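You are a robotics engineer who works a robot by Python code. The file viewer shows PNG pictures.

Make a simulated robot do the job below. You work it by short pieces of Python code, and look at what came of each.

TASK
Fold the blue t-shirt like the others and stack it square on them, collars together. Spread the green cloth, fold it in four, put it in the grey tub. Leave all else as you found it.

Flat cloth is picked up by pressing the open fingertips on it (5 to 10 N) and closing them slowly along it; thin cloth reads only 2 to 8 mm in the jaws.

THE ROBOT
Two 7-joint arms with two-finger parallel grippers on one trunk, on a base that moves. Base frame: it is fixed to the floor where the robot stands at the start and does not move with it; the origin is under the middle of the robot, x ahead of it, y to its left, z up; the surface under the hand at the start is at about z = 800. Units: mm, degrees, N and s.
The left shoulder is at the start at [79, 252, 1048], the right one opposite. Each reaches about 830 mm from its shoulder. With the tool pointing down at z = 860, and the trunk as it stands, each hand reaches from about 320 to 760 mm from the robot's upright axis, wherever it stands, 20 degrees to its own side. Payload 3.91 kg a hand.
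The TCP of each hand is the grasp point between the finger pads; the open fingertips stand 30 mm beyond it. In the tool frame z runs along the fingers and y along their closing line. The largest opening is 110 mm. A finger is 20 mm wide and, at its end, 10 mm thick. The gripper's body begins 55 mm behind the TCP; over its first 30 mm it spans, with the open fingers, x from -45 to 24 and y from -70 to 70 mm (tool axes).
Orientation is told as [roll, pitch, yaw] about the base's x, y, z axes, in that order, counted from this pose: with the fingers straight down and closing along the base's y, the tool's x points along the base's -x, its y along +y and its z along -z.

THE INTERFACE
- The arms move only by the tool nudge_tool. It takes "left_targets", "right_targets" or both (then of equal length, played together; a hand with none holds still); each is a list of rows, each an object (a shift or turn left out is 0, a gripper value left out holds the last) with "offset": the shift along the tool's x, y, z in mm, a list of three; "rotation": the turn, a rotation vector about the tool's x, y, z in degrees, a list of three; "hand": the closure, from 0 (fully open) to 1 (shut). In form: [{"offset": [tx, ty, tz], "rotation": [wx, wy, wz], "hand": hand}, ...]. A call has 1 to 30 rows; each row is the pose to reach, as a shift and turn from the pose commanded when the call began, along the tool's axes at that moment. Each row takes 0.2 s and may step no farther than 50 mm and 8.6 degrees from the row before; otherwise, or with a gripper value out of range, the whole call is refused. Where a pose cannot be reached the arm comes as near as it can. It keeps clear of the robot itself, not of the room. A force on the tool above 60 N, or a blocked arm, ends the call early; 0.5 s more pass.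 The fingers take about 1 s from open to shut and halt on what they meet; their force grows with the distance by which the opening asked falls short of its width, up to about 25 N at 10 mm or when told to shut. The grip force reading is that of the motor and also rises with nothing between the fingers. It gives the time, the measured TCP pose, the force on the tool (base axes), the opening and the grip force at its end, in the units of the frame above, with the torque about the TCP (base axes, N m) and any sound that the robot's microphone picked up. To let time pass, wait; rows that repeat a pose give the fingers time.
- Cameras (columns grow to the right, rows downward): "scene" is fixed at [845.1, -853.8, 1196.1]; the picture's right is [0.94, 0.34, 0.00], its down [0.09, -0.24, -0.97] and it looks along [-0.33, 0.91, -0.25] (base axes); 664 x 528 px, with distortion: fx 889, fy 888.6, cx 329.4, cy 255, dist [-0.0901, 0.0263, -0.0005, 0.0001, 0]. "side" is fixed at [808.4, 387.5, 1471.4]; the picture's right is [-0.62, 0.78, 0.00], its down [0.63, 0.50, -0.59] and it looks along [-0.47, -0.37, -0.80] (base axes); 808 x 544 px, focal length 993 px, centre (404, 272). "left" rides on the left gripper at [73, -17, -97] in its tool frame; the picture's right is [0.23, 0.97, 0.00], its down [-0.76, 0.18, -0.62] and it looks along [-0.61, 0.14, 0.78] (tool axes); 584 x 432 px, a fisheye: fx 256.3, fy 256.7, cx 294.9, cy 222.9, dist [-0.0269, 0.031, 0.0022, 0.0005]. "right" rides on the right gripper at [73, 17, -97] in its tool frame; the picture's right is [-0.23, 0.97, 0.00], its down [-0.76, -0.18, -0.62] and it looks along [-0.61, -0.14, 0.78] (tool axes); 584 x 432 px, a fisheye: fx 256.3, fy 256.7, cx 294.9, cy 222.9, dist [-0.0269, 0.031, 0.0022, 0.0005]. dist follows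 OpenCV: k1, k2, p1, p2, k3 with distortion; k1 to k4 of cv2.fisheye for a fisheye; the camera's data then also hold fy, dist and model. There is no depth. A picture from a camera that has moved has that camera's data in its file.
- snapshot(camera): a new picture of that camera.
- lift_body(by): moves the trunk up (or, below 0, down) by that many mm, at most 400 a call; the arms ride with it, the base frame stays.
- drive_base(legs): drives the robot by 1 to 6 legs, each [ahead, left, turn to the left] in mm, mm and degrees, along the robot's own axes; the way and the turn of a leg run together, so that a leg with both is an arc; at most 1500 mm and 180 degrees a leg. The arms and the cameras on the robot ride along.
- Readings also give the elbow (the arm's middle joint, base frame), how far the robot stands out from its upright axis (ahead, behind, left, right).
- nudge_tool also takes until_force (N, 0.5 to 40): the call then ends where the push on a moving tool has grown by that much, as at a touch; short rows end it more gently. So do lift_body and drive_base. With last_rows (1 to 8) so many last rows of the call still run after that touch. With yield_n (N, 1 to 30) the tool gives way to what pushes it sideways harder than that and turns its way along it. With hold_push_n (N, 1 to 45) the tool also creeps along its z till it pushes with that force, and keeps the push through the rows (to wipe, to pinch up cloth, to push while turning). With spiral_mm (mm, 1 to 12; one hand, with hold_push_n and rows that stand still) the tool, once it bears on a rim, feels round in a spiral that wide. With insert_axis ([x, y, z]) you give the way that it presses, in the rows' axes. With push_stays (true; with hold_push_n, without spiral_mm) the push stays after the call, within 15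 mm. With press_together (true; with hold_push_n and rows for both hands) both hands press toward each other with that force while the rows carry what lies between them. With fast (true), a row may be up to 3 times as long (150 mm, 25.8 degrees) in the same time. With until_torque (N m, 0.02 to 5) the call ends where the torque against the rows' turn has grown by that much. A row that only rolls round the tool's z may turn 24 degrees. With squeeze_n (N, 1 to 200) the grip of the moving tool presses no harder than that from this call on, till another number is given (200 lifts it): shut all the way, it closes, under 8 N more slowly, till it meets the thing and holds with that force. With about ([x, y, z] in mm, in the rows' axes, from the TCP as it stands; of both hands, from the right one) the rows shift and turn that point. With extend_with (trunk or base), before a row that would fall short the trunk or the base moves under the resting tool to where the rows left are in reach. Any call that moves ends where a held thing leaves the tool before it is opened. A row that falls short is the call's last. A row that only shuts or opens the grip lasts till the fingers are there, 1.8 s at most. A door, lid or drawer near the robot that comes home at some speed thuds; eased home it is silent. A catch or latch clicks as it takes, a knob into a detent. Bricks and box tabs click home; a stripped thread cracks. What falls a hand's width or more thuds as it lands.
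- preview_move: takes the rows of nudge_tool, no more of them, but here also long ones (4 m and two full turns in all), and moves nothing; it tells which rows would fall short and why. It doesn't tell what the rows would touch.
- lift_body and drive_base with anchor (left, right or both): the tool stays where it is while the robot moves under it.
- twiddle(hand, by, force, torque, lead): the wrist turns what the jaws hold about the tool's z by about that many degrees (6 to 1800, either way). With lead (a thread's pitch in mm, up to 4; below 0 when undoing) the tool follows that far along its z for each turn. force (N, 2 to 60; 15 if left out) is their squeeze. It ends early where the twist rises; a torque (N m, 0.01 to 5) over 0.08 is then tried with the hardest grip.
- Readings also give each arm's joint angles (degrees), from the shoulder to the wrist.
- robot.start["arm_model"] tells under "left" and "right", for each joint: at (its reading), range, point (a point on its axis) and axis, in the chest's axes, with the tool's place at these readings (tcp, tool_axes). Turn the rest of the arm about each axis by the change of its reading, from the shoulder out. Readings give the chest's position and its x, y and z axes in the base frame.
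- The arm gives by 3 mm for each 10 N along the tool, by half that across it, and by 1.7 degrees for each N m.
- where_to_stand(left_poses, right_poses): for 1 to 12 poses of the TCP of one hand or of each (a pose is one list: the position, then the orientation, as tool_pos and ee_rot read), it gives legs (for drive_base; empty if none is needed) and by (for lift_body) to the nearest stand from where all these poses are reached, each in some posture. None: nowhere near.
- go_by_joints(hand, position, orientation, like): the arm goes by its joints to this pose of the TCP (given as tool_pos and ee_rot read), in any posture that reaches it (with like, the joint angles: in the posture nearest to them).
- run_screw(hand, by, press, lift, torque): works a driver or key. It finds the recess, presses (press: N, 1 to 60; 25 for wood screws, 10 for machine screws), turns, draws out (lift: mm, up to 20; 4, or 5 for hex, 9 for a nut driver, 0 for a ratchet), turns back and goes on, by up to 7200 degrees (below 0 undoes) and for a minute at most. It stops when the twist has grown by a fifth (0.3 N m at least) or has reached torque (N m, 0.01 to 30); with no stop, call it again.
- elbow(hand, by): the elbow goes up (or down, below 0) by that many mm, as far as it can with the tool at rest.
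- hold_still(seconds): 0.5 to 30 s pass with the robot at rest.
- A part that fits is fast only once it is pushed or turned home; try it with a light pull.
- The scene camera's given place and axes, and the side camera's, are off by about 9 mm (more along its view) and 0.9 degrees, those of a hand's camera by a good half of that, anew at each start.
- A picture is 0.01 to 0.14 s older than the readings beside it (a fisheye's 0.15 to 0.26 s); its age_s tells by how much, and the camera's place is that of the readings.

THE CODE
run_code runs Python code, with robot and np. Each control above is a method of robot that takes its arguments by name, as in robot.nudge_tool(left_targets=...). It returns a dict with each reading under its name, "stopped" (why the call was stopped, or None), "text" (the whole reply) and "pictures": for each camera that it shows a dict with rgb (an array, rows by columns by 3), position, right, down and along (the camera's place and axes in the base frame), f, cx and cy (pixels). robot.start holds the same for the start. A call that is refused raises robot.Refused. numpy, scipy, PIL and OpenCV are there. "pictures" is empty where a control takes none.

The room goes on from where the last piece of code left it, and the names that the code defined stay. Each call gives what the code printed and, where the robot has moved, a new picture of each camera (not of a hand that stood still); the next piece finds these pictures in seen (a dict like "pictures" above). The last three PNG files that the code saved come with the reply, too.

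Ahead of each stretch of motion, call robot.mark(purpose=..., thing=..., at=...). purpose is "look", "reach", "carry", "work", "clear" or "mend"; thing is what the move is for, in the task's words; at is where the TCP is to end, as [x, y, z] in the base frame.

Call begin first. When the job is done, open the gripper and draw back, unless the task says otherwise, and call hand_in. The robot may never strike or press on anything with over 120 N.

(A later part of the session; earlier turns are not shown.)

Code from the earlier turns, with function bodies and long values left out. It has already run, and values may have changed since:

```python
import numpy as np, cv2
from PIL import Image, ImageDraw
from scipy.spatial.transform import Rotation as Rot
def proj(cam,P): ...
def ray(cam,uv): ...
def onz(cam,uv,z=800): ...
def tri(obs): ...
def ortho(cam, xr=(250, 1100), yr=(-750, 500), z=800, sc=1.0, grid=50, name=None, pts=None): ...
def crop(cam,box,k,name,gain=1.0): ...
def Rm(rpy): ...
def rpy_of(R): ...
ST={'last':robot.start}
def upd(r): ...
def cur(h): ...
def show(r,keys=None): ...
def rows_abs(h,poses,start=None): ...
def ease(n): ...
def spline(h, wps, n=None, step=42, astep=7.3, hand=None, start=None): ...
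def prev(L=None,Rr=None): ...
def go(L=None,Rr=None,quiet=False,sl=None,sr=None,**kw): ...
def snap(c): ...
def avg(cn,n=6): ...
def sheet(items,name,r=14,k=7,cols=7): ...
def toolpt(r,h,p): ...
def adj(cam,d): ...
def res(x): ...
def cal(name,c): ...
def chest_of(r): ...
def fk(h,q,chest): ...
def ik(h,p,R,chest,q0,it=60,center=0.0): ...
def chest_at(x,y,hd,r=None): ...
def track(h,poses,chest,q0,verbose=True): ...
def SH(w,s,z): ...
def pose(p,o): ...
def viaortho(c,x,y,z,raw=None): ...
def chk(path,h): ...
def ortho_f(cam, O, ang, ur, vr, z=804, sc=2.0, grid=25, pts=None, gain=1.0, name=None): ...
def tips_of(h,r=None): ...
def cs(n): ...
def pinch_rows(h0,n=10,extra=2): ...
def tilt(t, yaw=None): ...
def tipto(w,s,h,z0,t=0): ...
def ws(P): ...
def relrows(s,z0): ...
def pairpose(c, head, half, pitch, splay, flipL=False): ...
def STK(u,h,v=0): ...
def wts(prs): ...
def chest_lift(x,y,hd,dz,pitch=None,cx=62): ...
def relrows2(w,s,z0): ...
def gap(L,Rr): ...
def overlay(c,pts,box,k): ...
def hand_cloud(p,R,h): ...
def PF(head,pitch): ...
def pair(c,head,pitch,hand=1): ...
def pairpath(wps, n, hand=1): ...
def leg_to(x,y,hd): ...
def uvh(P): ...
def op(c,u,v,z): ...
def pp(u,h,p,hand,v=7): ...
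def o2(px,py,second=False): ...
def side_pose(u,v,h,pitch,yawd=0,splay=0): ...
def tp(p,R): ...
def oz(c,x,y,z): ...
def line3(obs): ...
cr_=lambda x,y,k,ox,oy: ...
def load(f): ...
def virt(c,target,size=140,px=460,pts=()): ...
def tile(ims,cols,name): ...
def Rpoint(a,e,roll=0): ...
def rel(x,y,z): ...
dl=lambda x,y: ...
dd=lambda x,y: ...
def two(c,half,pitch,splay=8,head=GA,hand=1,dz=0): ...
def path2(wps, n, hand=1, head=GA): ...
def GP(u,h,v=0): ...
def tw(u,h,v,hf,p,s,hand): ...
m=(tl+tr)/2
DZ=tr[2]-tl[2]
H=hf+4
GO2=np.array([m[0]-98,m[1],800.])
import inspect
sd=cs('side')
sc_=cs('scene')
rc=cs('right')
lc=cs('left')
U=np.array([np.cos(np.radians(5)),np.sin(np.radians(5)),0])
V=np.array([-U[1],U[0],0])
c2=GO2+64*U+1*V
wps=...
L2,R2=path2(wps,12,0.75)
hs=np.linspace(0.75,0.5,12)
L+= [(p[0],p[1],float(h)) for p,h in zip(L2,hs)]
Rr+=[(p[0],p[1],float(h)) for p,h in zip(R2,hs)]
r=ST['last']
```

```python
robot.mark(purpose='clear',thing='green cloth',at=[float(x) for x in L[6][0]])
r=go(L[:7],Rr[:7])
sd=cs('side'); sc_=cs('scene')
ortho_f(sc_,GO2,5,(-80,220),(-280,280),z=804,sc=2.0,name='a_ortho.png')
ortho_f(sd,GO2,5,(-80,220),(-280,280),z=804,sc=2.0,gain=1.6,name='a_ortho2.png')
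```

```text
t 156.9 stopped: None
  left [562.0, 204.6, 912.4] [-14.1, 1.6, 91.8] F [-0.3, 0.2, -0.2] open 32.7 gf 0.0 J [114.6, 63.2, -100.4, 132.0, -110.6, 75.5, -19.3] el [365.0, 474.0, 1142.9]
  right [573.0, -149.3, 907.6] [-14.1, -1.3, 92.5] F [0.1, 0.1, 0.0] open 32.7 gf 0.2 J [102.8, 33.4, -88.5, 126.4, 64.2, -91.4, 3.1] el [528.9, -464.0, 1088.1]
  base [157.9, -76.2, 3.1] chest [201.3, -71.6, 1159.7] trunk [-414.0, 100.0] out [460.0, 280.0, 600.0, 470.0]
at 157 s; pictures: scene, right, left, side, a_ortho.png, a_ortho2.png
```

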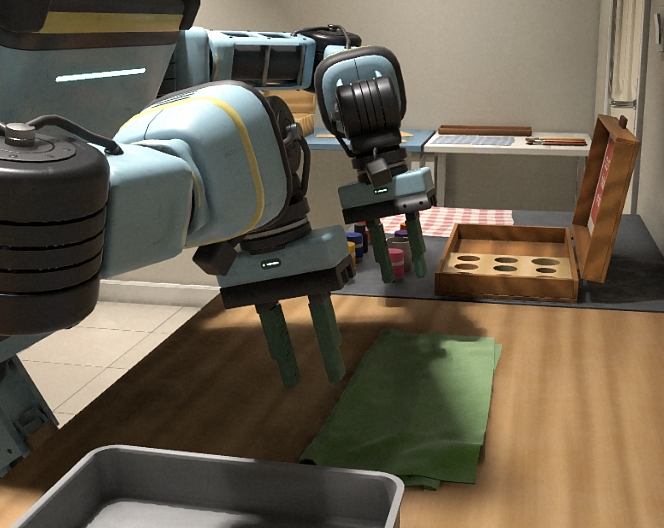

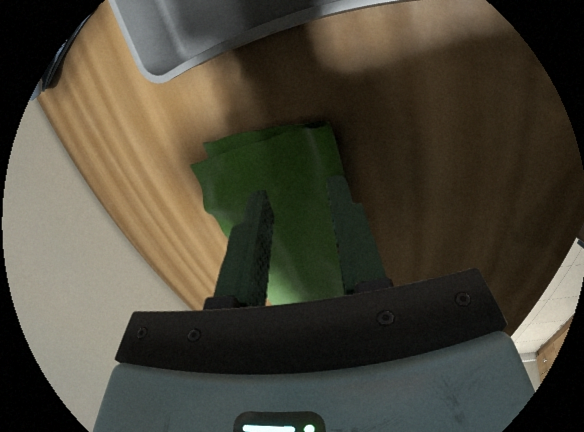

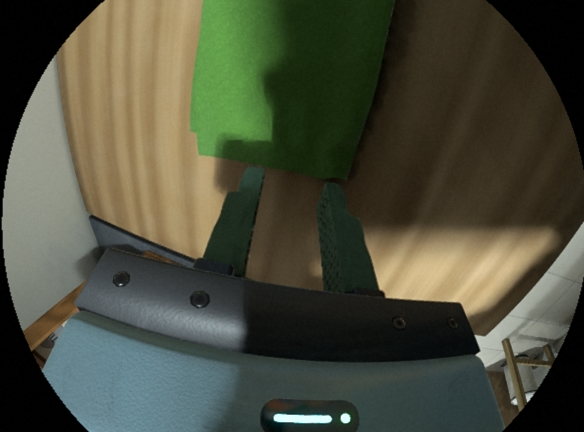

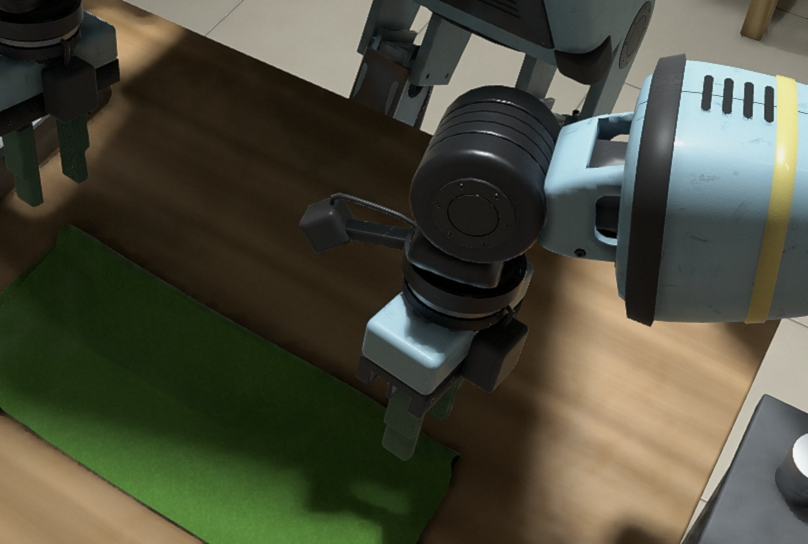

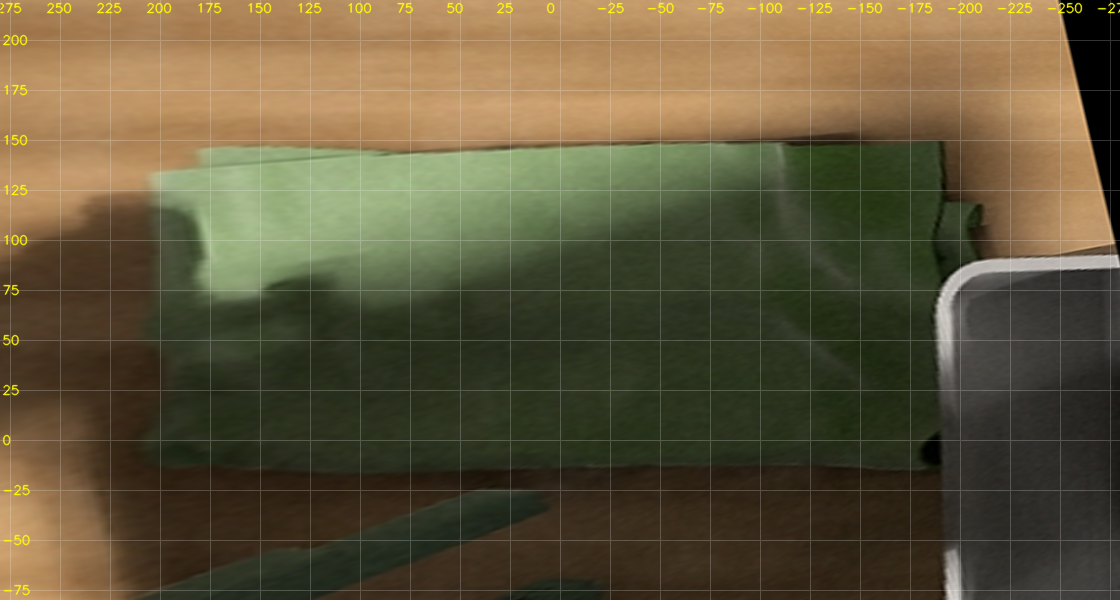

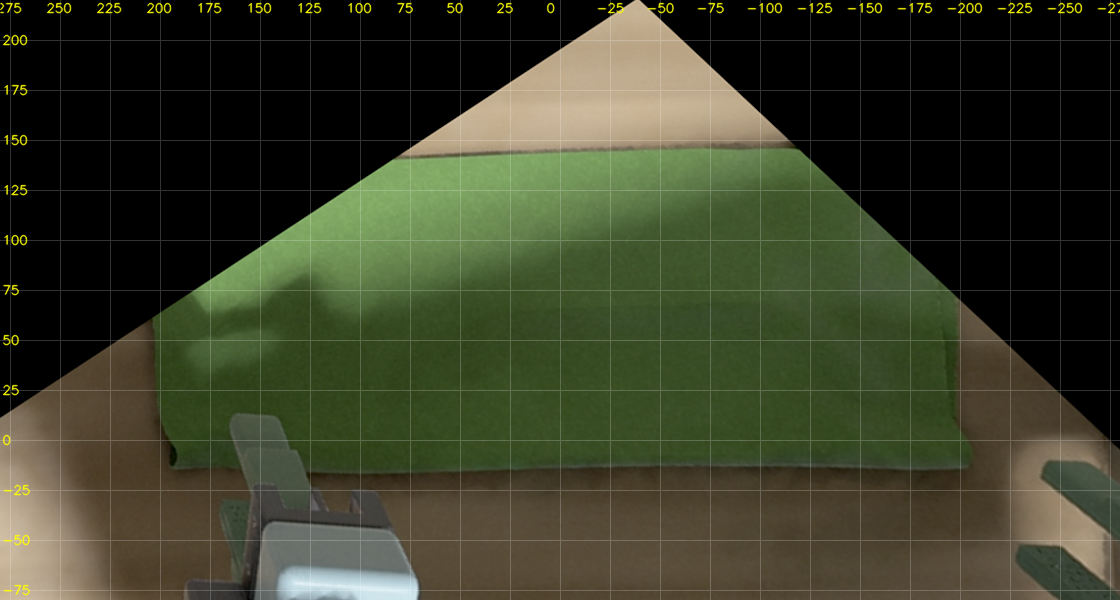

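```python
for half in (50,54,58,61):
    print(half,[(s,gap(*[[p] for p in two([629,33,803],half,0,s,-85,1,DZ)])[0]) for s in (6,8,10,12,14)])
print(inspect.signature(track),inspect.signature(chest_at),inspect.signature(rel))
import glob
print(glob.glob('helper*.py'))
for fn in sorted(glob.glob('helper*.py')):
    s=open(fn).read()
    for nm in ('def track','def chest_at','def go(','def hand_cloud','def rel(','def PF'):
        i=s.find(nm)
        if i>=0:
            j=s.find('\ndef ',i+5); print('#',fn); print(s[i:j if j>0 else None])
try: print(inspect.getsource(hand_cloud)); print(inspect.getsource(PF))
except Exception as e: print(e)
```

```text
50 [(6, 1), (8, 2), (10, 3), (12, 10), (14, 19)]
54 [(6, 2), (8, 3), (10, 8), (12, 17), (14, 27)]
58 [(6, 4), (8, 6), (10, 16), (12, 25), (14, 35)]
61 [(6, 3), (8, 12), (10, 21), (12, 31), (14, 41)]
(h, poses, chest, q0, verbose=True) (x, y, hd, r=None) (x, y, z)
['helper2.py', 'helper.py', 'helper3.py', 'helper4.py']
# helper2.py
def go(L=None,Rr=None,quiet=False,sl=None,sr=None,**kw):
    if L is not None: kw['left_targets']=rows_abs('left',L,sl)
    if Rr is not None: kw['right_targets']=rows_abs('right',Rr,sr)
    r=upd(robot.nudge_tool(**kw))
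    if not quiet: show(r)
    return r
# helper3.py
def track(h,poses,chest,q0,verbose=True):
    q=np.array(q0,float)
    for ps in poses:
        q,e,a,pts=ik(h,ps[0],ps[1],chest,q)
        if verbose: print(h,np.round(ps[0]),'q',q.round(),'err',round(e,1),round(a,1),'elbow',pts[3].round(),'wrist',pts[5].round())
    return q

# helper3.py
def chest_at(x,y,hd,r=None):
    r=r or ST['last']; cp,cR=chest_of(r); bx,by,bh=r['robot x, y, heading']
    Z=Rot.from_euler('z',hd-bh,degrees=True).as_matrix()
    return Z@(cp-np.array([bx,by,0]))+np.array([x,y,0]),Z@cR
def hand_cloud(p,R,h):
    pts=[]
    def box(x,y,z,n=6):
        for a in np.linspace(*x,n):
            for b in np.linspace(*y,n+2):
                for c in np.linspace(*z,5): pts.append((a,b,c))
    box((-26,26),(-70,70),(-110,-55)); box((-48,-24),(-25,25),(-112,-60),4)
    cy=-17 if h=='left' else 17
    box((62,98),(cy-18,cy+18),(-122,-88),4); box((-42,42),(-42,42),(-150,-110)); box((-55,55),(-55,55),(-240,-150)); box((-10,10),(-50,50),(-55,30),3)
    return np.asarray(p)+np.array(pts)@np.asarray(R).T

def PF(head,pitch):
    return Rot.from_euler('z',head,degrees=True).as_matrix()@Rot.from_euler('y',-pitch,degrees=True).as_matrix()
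at 157 s; pictures: none, as the robot has not moved
```

```python
c2=GO2+63*U+0.5*V; H2=58; S2=10.5
tl,tr=tips_of('left'),tips_of('right'); print(tl,tr)
# present pose in two() terms
from scipy.optimize import least_squares
def fit2(x0):
    cl,cr=cur('left'),cur('right')
    def res(x):
        a,b=two(x[:3],x[3],x[4],x[5],x[6],1,x[7])
        return np.concatenate([a[0]-cl[0],b[0]-cr[0],100*(a[1]-cl[1]).ravel(),100*(b[1]-cr[1]).ravel()])
    s=least_squares(res,x0); return s.x,np.abs(s.fun).max()
x,e=fit2([570,27,883,177,14,1,2,DZ]); print(x.round(1),e)
wps=[(x[:3],x[3],x[4],x[5],x[6],x[7]),([c2[0]-8,c2[1],898],118,3,7,-38,DZ),([c2[0],c2[1],862],66,0,S2,-78,DZ),([c2[0],c2[1],817],H2,0,S2,-85,DZ)]
L,Rr=path2(wps,18,0.5)
hs=np.concatenate([np.linspace(0.68,0.5,6),[0.5]*12])
L=[(p[0],p[1],float(h)) for p,h in zip(L,hs)]; Rr=[(p[0],p[1],float(h)) for p,h in zip(Rr,hs)]
chk(L,'left');chk(Rr,'right'); print(gap(L,Rr)); prev(L,Rr)
r=ST['last']
ql=track('left',L,chest_of(r),r['left_joint angles'],False); qr=track('right',Rr,chest_of(r),r['right_joint angles'],False)
track('left',L[-1:],chest_of(r),ql); track('right',Rr[-1:],chest_of(r),qr)
print([j['range'] for j in robot.start['arm_model']['left']['joints']] if 'joints' in robot.start['arm_model']['left'] else robot.start['arm_model']['left'].keys())
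```

```text
[array([584.86246688, 214.61797421, 887.0175198 ]), array([594.5542647 , 214.99060611, 889.4527201 ]), array([553.17028801, 213.39946789, 879.05441482]), array([543.47849019, 213.02683599, 876.61921452]), array([585.49043713, 194.63563685, 887.57595257]), array([595.18223495, 195.00826875, 890.01115287]), array([553.79825826, 193.41713053, 879.61284759]), array([544.10646044, 193.04449863, 877.17764729])] [array([ 595.68287537, -137.73240273,  882.72028219]), array([ 605.37477532, -137.36456765,  885.15580526]), array([ 563.99036252, -138.93522346,  874.75612173]), array([ 554.29846257, -139.30305855,  872.32059865]), array([ 596.55503857, -157.70822425,  882.26653551]), array([ 606.24693852, -157.34038917,  884.70205859]), array([ 564.86252573, -158.91104498,  874.30237506]), array([ 555.17062577, -159.27888007,  871.86685198])]
[574.8  27.9 883.3 176.3  14.1   1.5   1.9  -4.8] 0.4694846563026496
left rows 18 max step 24.2 5.7
right rows 18 max step 24.2 5.7
[203, 194, 183, 171, 159, 147, 135, 123, 111, 99, 87, 75, 63, 52, 40, 30, 22, 18]
every row is in reach
left [691.  38. 846.] q [ 108.   17.  -99.   73.  -85.   83. -123.] err 0.2 0.0 elbow [ 525.  265. 1103.] wrist [ 726.   41. 1033.]
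right [565.  27. 841.] q [ 90.   1. -86.  96.  54. -96.  89.] err 0.0 0.0 elbow [ 533. -284. 1009.] wrist [ 530.   24. 1028.]
dict_keys(['at', 'range', 'point', 'axis', 'slides', 'tcp', 'tool_axes'])
at 157 s; pictures: scene, side
```

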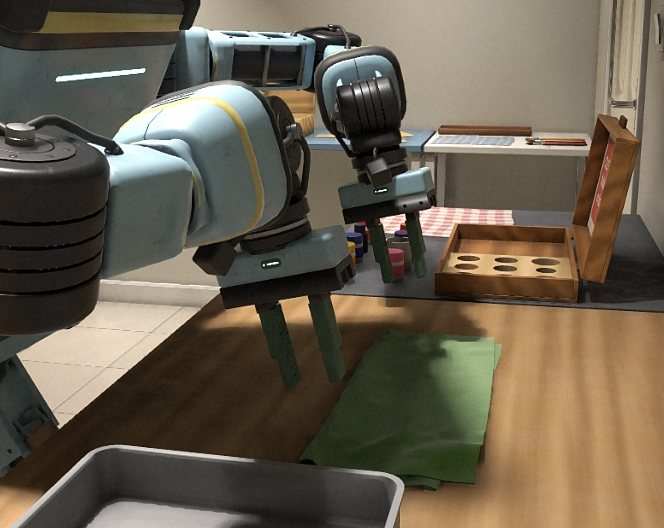

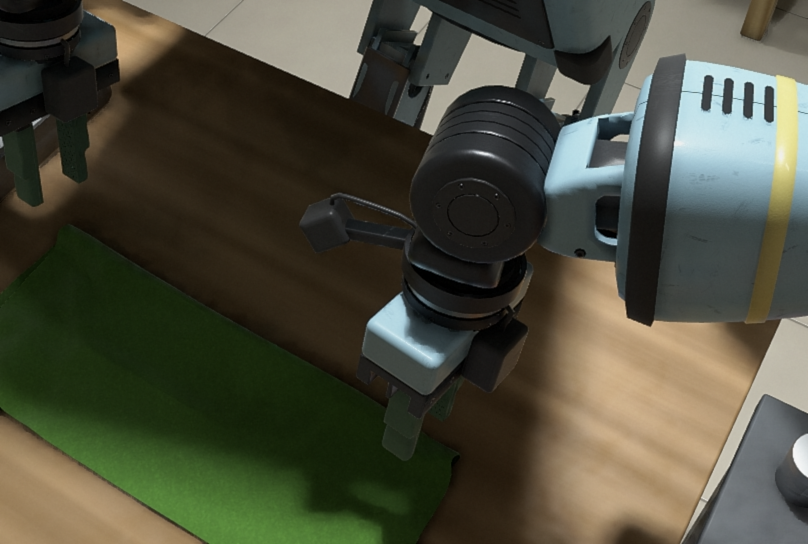

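```python
robot.mark(purpose='reach',thing='green cloth',at=[float(x) for x in L[-1][0]])
r=go(L,Rr)
sd=cs('side'); sc_=cs('scene')
P=np.array(tips_of('left')+tips_of('right'))
print(np.round([[ (p-GO2)@U,(p-GO2)@V,p[2]] for p in P],1))
crop(sc_,(280,250,520,500),4,'a_sc.png',1.3)
```

```text
t 161.0 stopped: None
  left [691.2, 38.1, 847.0] [-0.1, 10.4, 4.8] F [0.7, 0.4, 0.3] open 54.9 gf 0.1 J [107.6, 16.6, -98.5, 72.7, -85.1, 83.1, -122.8] el [525.0, 265.0, 1102.0]
  right [566.2, 27.3, 841.1] [0.0, -10.7, 4.7] F [0.1, 0.0, 0.3] open 54.6 gf 0.1 J [89.6, 1.4, -85.5, 95.9, 53.9, -96.1, 89.5] el [533.0, -284.0, 1008.0]
  base [157.9, -76.2, 3.1] chest [201.1, -71.5, 1159.5] trunk [-414.0, 100.0] out [630.0, 280.0, 390.0, 310.0]
[[130.7 -27.4 815.7]
 [130.6 -37.4 815.8]
 [130.8  27.5 815.6]
 [130.9  37.5 815.6]
 [111.  -27.3 819.3]
 [111.  -37.3 819.4]
 [111.2  27.6 819.3]
 [111.2  37.6 819.2]
 [ 16.1 -27.1 813.5]
 [ 16.1 -37.1 813.5]
 [ 16.4  27.5 813.5]
 [ 16.5  37.5 813.5]
 [ -3.5 -27.  809.8]
 [ -3.6 -37.  809.8]
 [ -3.2  27.6 809.8]
 [ -3.2  37.6 809.8]]
at 161 s; pictures: scene, right, left, side, a_sc.png
```

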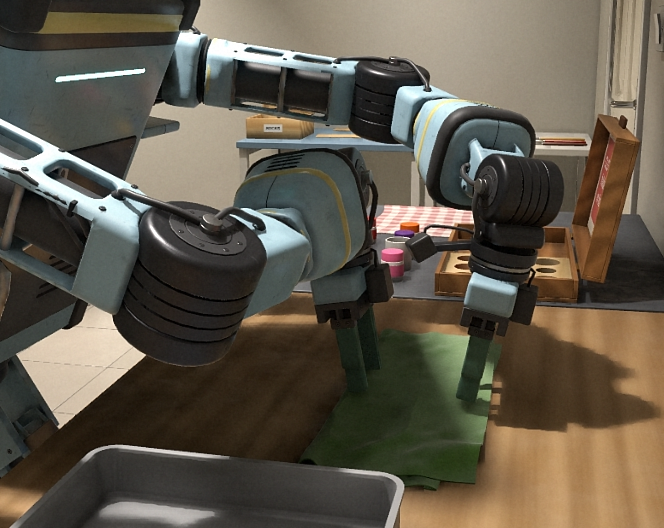

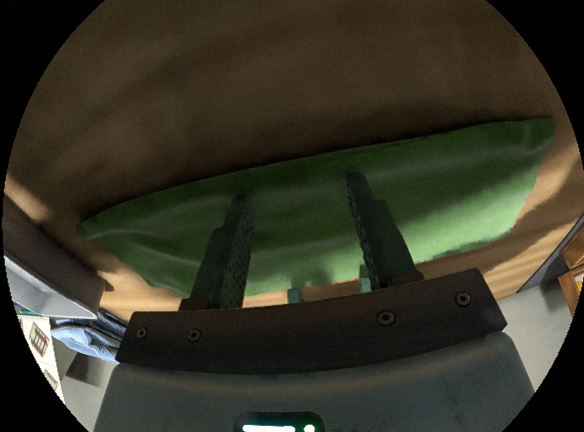

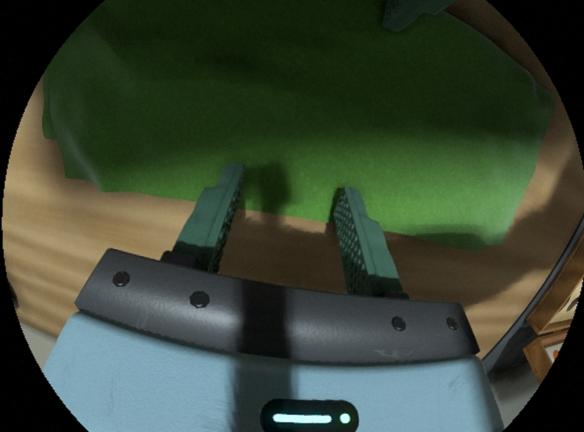

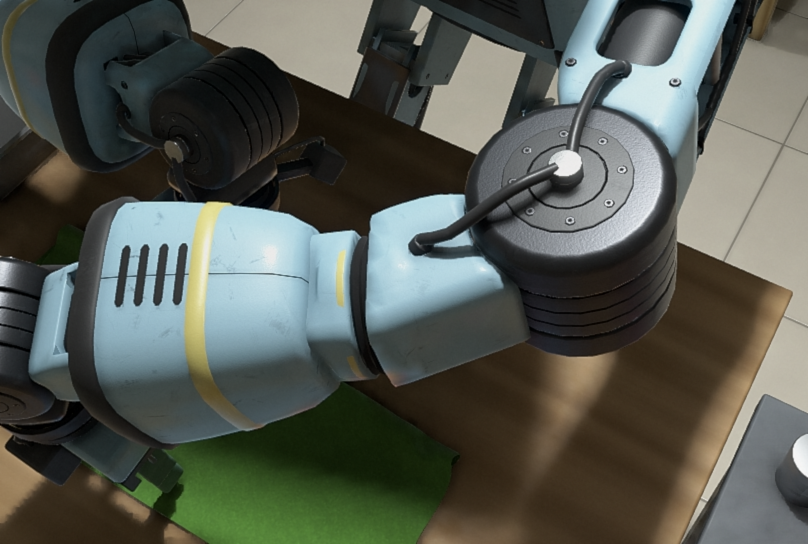

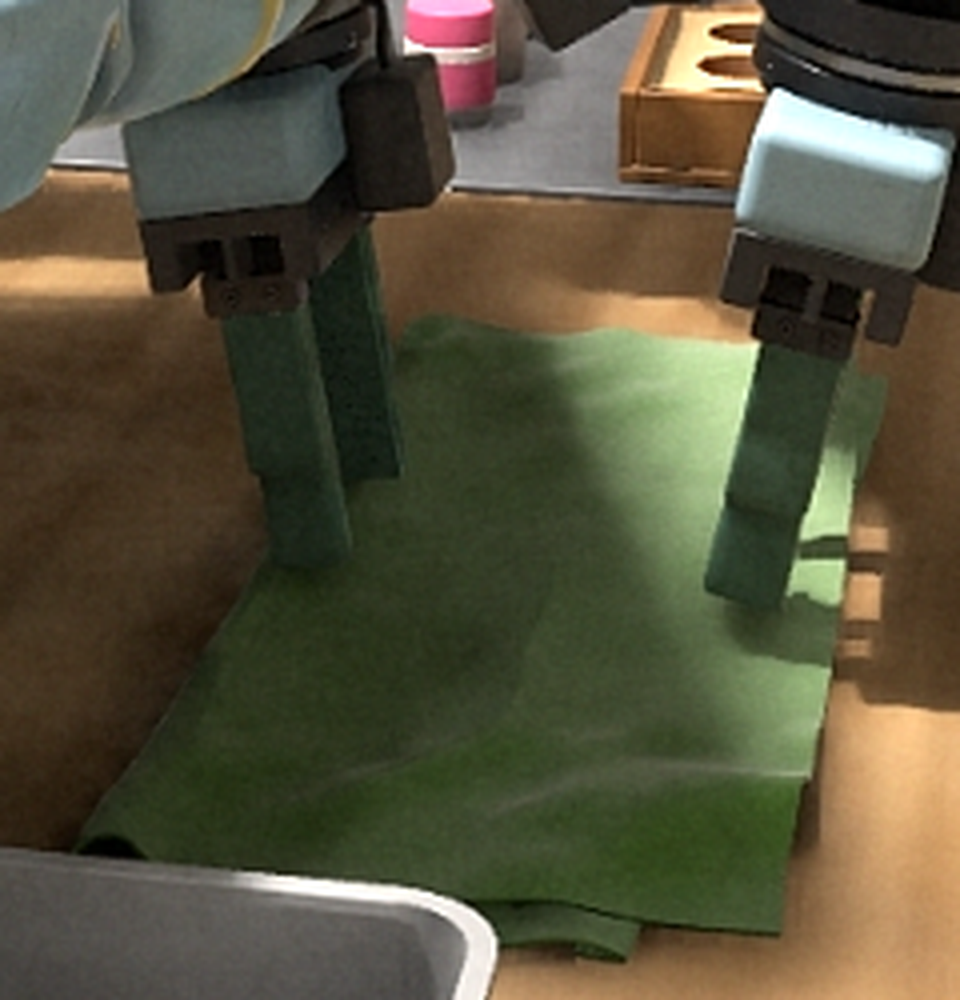

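```python
lc=cs('left'); rc=cs('right')
ortho_f(lc,GO2,5,(-60,200),(-260,260),z=804,sc=2.0,gain=1.5,name='a_l.png')
ortho_f(rc,GO2,5,(-60,200),(-260,260),z=806,sc=2.0,gain=1.5,name='a_r.png')
```

```text
at 161 s; pictures: a_l.png, a_r.png
```

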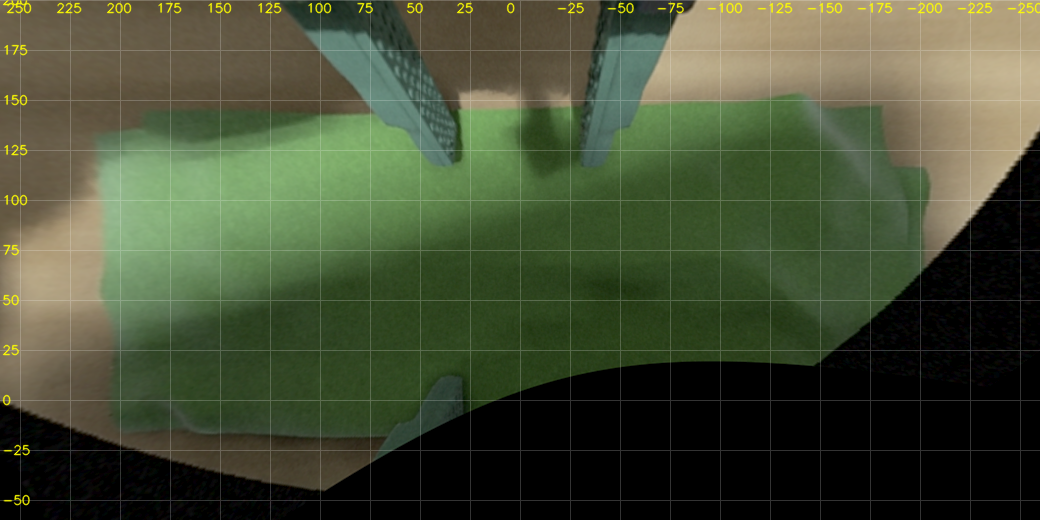

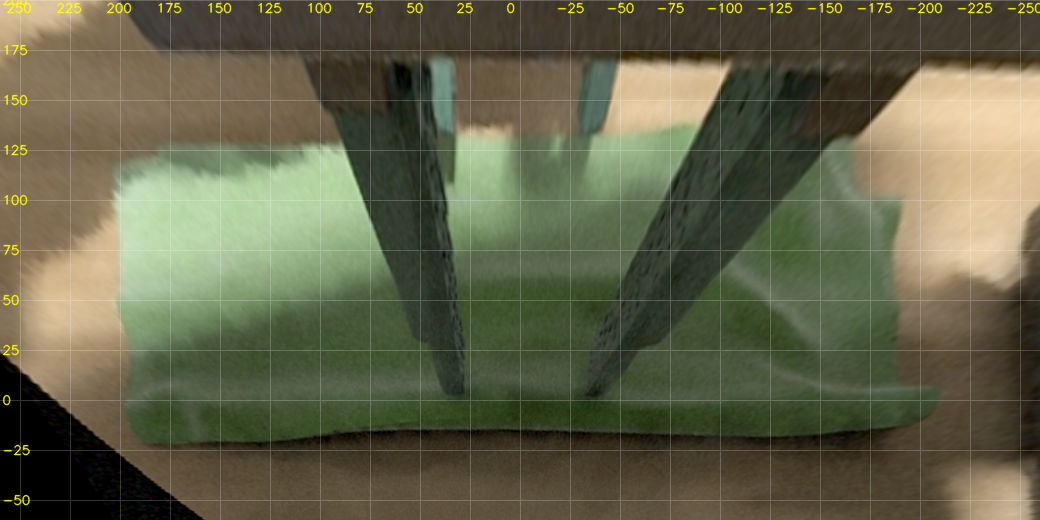

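```python
c2=GO2+63*U+3*V
a,b=two([c2[0],c2[1],815],H2,0,S2,-85,0.5,DZ)
robot.mark(purpose='work',thing='green cloth',at=[float(a[0][0]),float(a[0][1]),834.0])
r=go([a]*5,[b]*5,hold_push_n=7)
fl,fr=r['left_ft_force'][2],r['right_ft_force'][2]
if min(fl,fr)>4 and r['stopped'] is None:
    rows=pinch_rows(0.5,4,1)
    r=upd(robot.nudge_tool(left_targets=rows,right_targets=rows,hold_push_n=7)); show(r)
sc_=cs('scene'); crop(sc_,(280,250,520,500),4,'a_sc.png',1.3)
```

```text
t 162.4 stopped: None
  left [689.3, 40.3, 835.2] [0.0, 10.3, 4.9] F [-0.3, 0.9, 8.7] open 54.9 gf 0.0 J [106.5, 16.7, -99.0, 72.5, -86.0, 82.0, -123.0] el [523.3, 266.1, 1095.9]
  right [565.6, 29.3, 828.8] [-0.1, -10.7, 4.8] F [0.2, 0.6, 1.4] open 54.6 gf 0.1 J [88.6, 1.0, -86.4, 94.6, 52.8, -94.8, 89.0] el [530.2, -282.0, 1003.0]
  base [157.9, -76.2, 3.1] chest [200.2, -71.7, 1159.7] trunk [-414.0, 100.0] out [630.0, 290.0, 390.0, 310.0]
at 162 s; pictures: scene, right, left, side, a_sc.png
```

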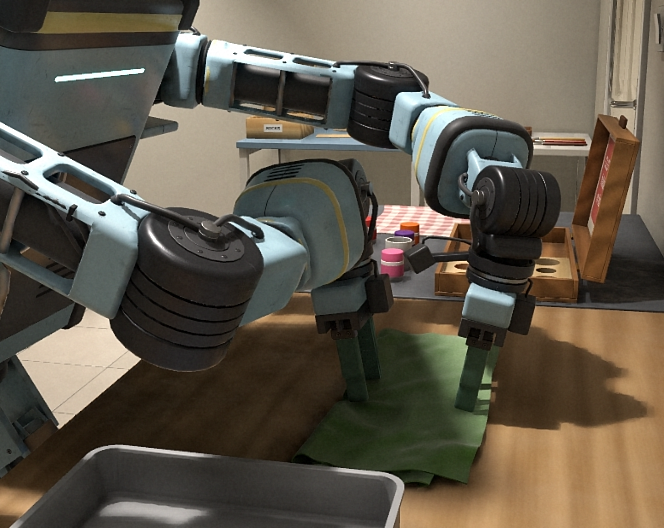

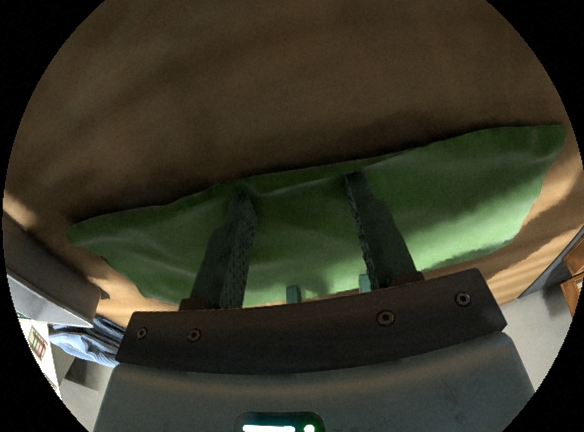

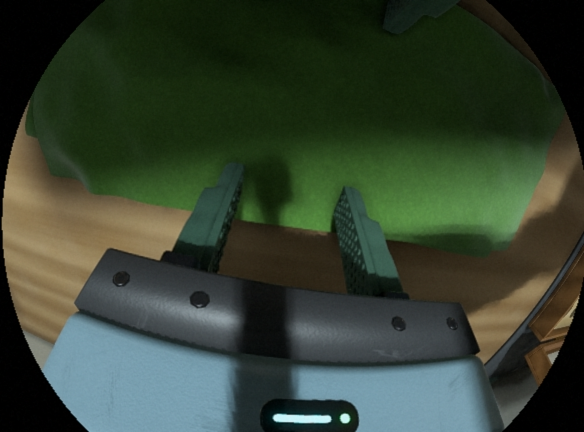

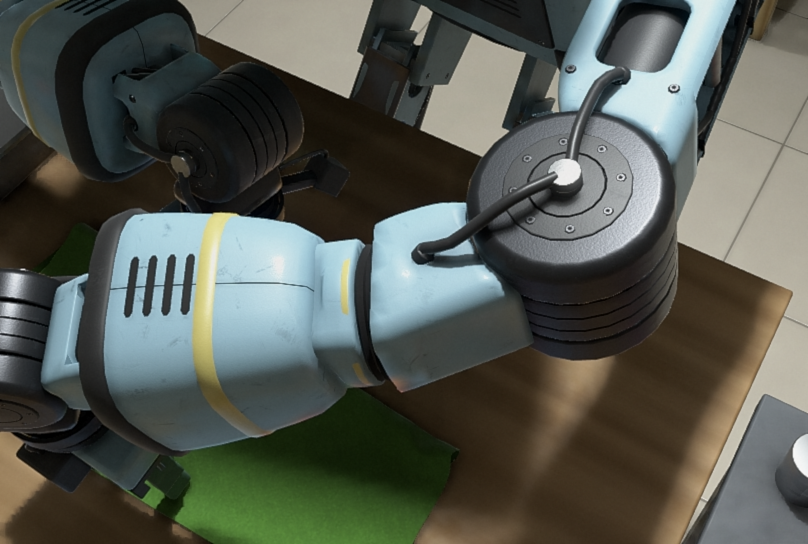

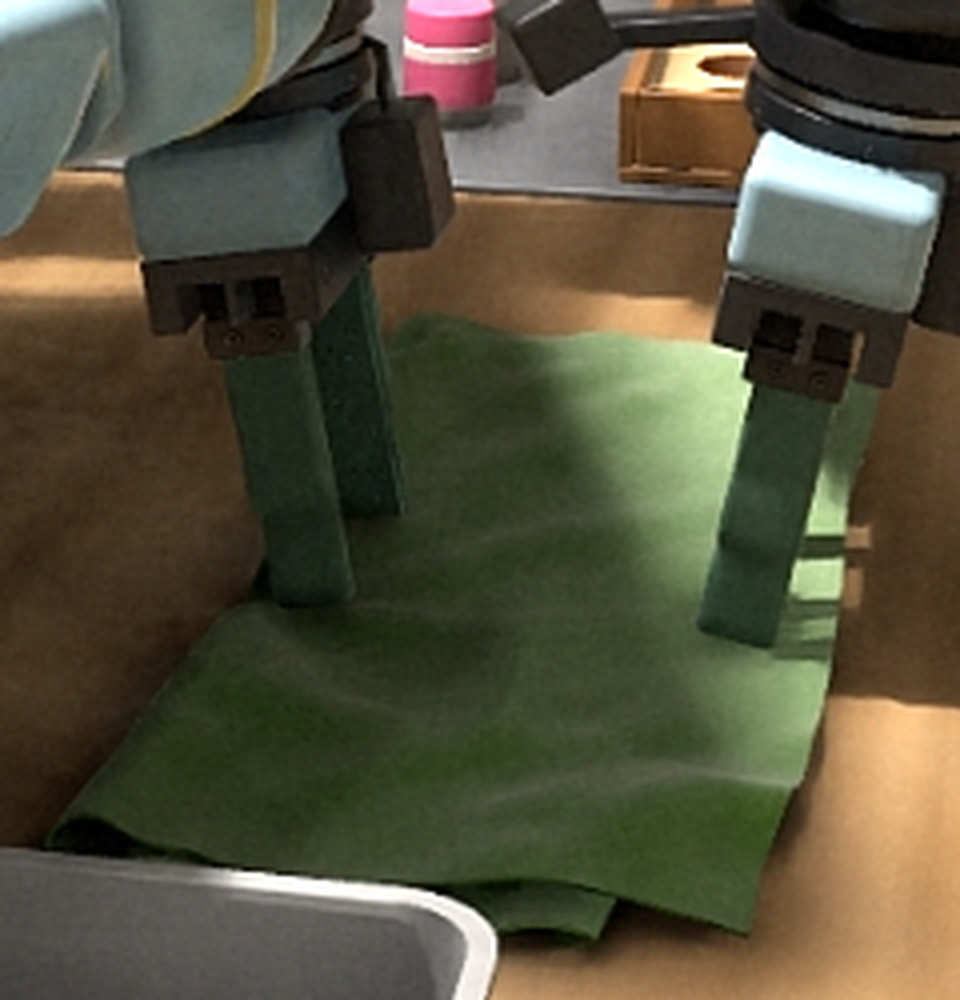

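```python
rows=[{'hand':0.5}]*3+pinch_rows(0.5,4,1)
r=upd(robot.nudge_tool(left_targets=rows,right_targets=rows,hold_push_n=7)); show(r)
sc_=cs('scene'); crop(sc_,(280,250,520,500),4,'a_sc.png',1.3)
```

```text
t 166.1 stopped: None
  left [688.3, 40.2, 835.1] [0.2, 9.9, 4.9] F [-0.1, 1.0, 6.5] open 9.0 gf 24.8 J [106.5, 16.9, -99.0, 73.0, -86.4, 81.9, -122.5] el [523.0, 267.1, 1095.9]
  right [566.5, 31.0, 828.8] [0.4, -11.0, 4.8] F [0.4, 1.2, 8.0] open 8.7 gf 19.4 J [88.4, 1.0, -86.2, 94.5, 52.3, -94.4, 88.9] el [529.1, -281.9, 1002.0]
  base [157.9, -76.2, 3.1] chest [200.2, -71.6, 1159.6] trunk [-414.0, 100.0] out [620.0, 290.0, 390.0, 310.0]
at 166 s; pictures: scene, right, left, side, a_sc.png
```

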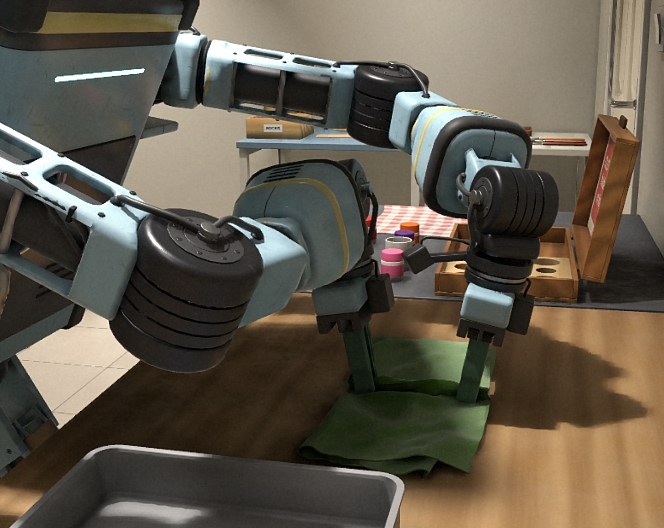

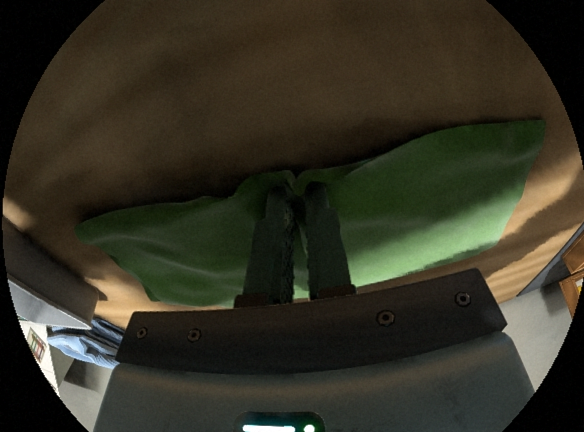

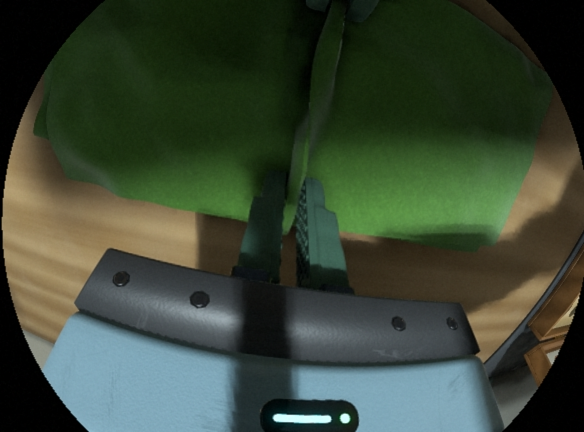

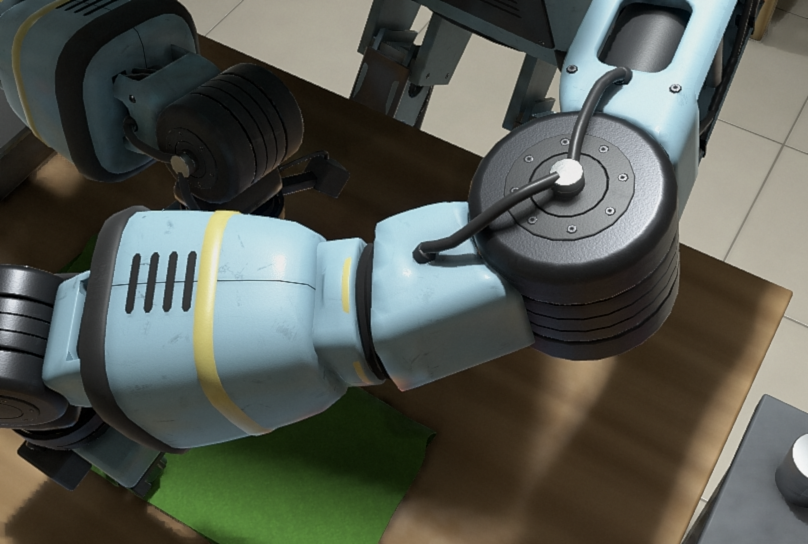

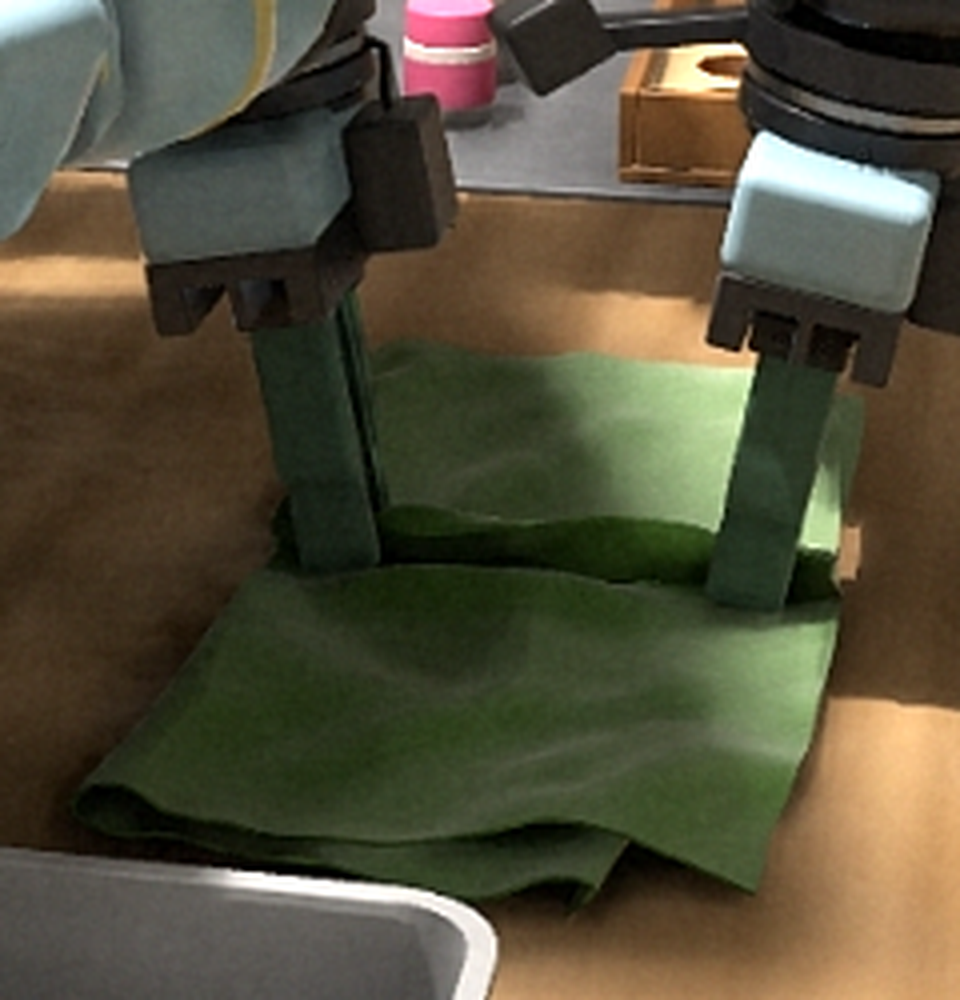

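```python
am=robot.start['arm_model']
RG={h:np.array(am[h]['range'],float) for h in ('left','right')}; print(RG)
x,e=fit2([c2[0],c2[1],805,H2,0,S2,-85,DZ]); print(x.round(1),e)
T=np.array([573,-358,0.]); TA=6.5; TU=np.array([np.cos(np.radians(TA)),np.sin(np.radians(TA)),0]); TV=np.array([-TU[1],TU[0],0])
def TP(u,v,z): return T+u*TU+v*TV+np.array([0,0,z])
r=ST['last']
def sim(h,poses,chest,q):
    q=np.array(q,float); worst=1e9; err=0; js=None; el=[]
    for ps in poses:
        q,e,a,pts=ik(h,ps[0],ps[1],chest,q); mg=np.minimum(q-RG[h][:,0],RG[h][:,1]-q)
        if mg.min()<worst: worst=mg.min(); js=int(mg.argmin())+1
        err=max(err,e); el.append(pts[3])
    return q,round(worst),js,round(err,1),np.array(el)
lift=path2([(x[:3],H2,0,S2,-85,DZ),([c2[0],c2[1],1000],H2,0,S2,-85,DZ)],8)
for stand in ((158,-76,3.1),(158,-76,-20),(150,-160,-15),(140,-220,-12),(120,-280,-5),(160,-200,-22),(130,-150,-20)):
    out=[]
    for i,h in enumerate(('left','right')):
        q=sim(h,lift[i],chest_of(r),r[h+'_joint angles'])[0]
        ch=chest_at(*stand)
        # pose carried by the base
        Z=Rot.from_euler('z',stand[2]-3.1,degrees=True).as_matrix(); cc=Z@(np.array([c2[0]-157.9,c2[1]+76.2,1000]))+np.array([stand[0],stand[1],0])
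        p=path2([(cc,H2,0,S2,-85+stand[2]-3.1,DZ),(TP(97,0,1050),H2,0,S2,TA,DZ),(TP(97,0,975),H2,0,S2,TA,DZ),(TP(15,0,890),H2,12,S2,TA,DZ),(TP(-78,0,815),H2,18,S2,TA,DZ)],40)
        q,w,js,err,el=sim(h,p[i],ch,q); out.append((h,w,js,err,q.round().tolist(),el[-1].round().tolist()))
    print(stand); [print('   ',o) for o in out]
```

```text
{'left': array([[ -66.,  170.],
       [ -23.,  147.],
       [-147.,  147.],
       [   2.,  144.],
       [-164.,  164.],
       [-115.,  115.],
       [-172.,  172.]]), 'right': array([[ -66.,  170.],
       [ -23.,  147.],
       [-147.,  147.],
       [   2.,  144.],
       [-164.,  164.],
       [-115.,  115.],
       [-172.,  172.]])}
[ 6.274e+02  3.580e+01  8.056e+02  5.560e+01 -3.000e-01  1.050e+01
 -8.520e+01 -6.300e+00] 0.9571643873846319
(158, -76, 3.1)
    ('left', 3, 2, np.float64(48.2), [70.0, -20.0, -81.0, 86.0, -155.0, 103.0, 7.0], [428.0, 52.0, 939.0])
    ('right', 3, 6, np.float64(0.2), [58.0, 98.0, -69.0, 137.0, 60.0, -41.0, -44.0], [249.0, -655.0, 1174.0])
(158, -76, -20)
    ('left', 11, 2, np.float64(0.1), [122.0, -12.0, -118.0, 101.0, -111.0, 68.0, 55.0], [571.0, -55.0, 1171.0])
    ('right', 4, 6, np.float64(0.2), [74.0, 59.0, -66.0, 121.0, 66.0, -69.0, -60.0], [181.0, -639.0, 1031.0])
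(150, -160, -15)
    ('left', 16, 6, np.float64(0.1), [120.0, -3.0, -117.0, 114.0, -119.0, 71.0, 56.0], [583.0, -57.0, 1162.0])
    ('right', 4, 6, np.float64(0.2), [74.0, 55.0, -70.0, 129.0, 56.0, -73.0, -43.0], [240.0, -707.0, 1015.0])
(140, -220, -12)
    ('left', 16, 6, np.float64(0.2), [117.0, 6.0, -117.0, 122.0, -124.0, 74.0, 53.0], [580.0, -47.0, 1149.0])
    ('right', 4, 6, np.float64(0.2), [76.0, 48.0, -74.0, 131.0, 51.0, -77.0, -32.0], [289.0, -741.0, 1002.0])
(120, -280, -5)
    ('left', 16, 6, np.float64(0.2), [116.0, 12.0, -116.0, 125.0, -127.0, 72.0, 43.0], [536.0, -19.0, 1142.0])
    ('right', 4, 6, np.float64(0.2), [77.0, 45.0, -77.0, 131.0, 47.0, -80.0, -21.0], [345.0, -765.0, 997.0])
(160, -200, -22)
    ('left', 16, 4, np.float64(0.2), [116.0, 9.0, -117.0, 128.0, -125.0, 80.0, 63.0], [630.0, -86.0, 1138.0])
    ('right', 4, 6, np.float64(0.3), [79.0, 41.0, -77.0, 126.0, 54.0, -77.0, -39.0], [256.0, -719.0, 997.0])
(130, -150, -20)
    ('left', 16, 6, np.float64(0.2), [119.0, 3.0, -117.0, 115.0, -119.0, 73.0, 55.0], [584.0, -55.0, 1157.0])
    ('right', 4, 6, np.float64(0.2), [79.0, 47.0, -72.0, 120.0, 60.0, -73.0, -49.0], [217.0, -685.0, 1010.0])
at 166 s; pictures: none, as the robot has not moved
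```

```python
H2=56.5; c2=np.array([627.6,35.5,805.6])
L,Rr=path2([(c2,H2,0,S2,-85,-6.3),([c2[0],c2[1],900],H2,0,S2,-85,DZ),([c2[0]+6,c2[1]-4,1002],H2,0,S2,-85,DZ)],11)
chk(L,'left');chk(Rr,'right'); print(gap(L,Rr)); p=prev(L,Rr)
if 'every row is in reach' in p['text']:
    robot.mark(purpose='work',thing='green cloth',at=[float(v) for v in L[-1][0]])
    r=go(L,Rr)
    sc_=cs('scene'); crop(sc_,(280,170,540,470),3,'a_sc.png',1.3)
```

```text
left rows 11 max step 20.3 0.6
right rows 11 max step 20.4 0.6
[15, 15, 15, 15, 15, 15, 15, 15, 15, 15, 15]
every row is in reach
t 168.8 stopped: None
  left [695.2, 37.1, 1027.1] [0.0, 11.2, 5.4] F [-4.5, -0.2, -0.3] open 8.4 gf 24.6 J [122.4, 17.2, -90.2, 73.6, -74.4, 99.4, -120.1] el [525.0, 269.0, 1191.0]
  right [574.0, 26.2, 1023.0] [-0.4, -10.5, 5.3] F [5.0, 0.7, 0.3] open 3.6 gf 7.2 J [117.5, 1.0, -82.0, 97.8, 82.6, -98.8, 93.5] el [564.0, -279.8, 1166.9]
  base [157.9, -76.2, 3.1] chest [201.0, -71.8, 1159.4] trunk [-414.0, 100.0] out [640.0, 280.0, 390.0, 310.0]
at 169 s; pictures: scene, right, left, side, a_sc.png
```

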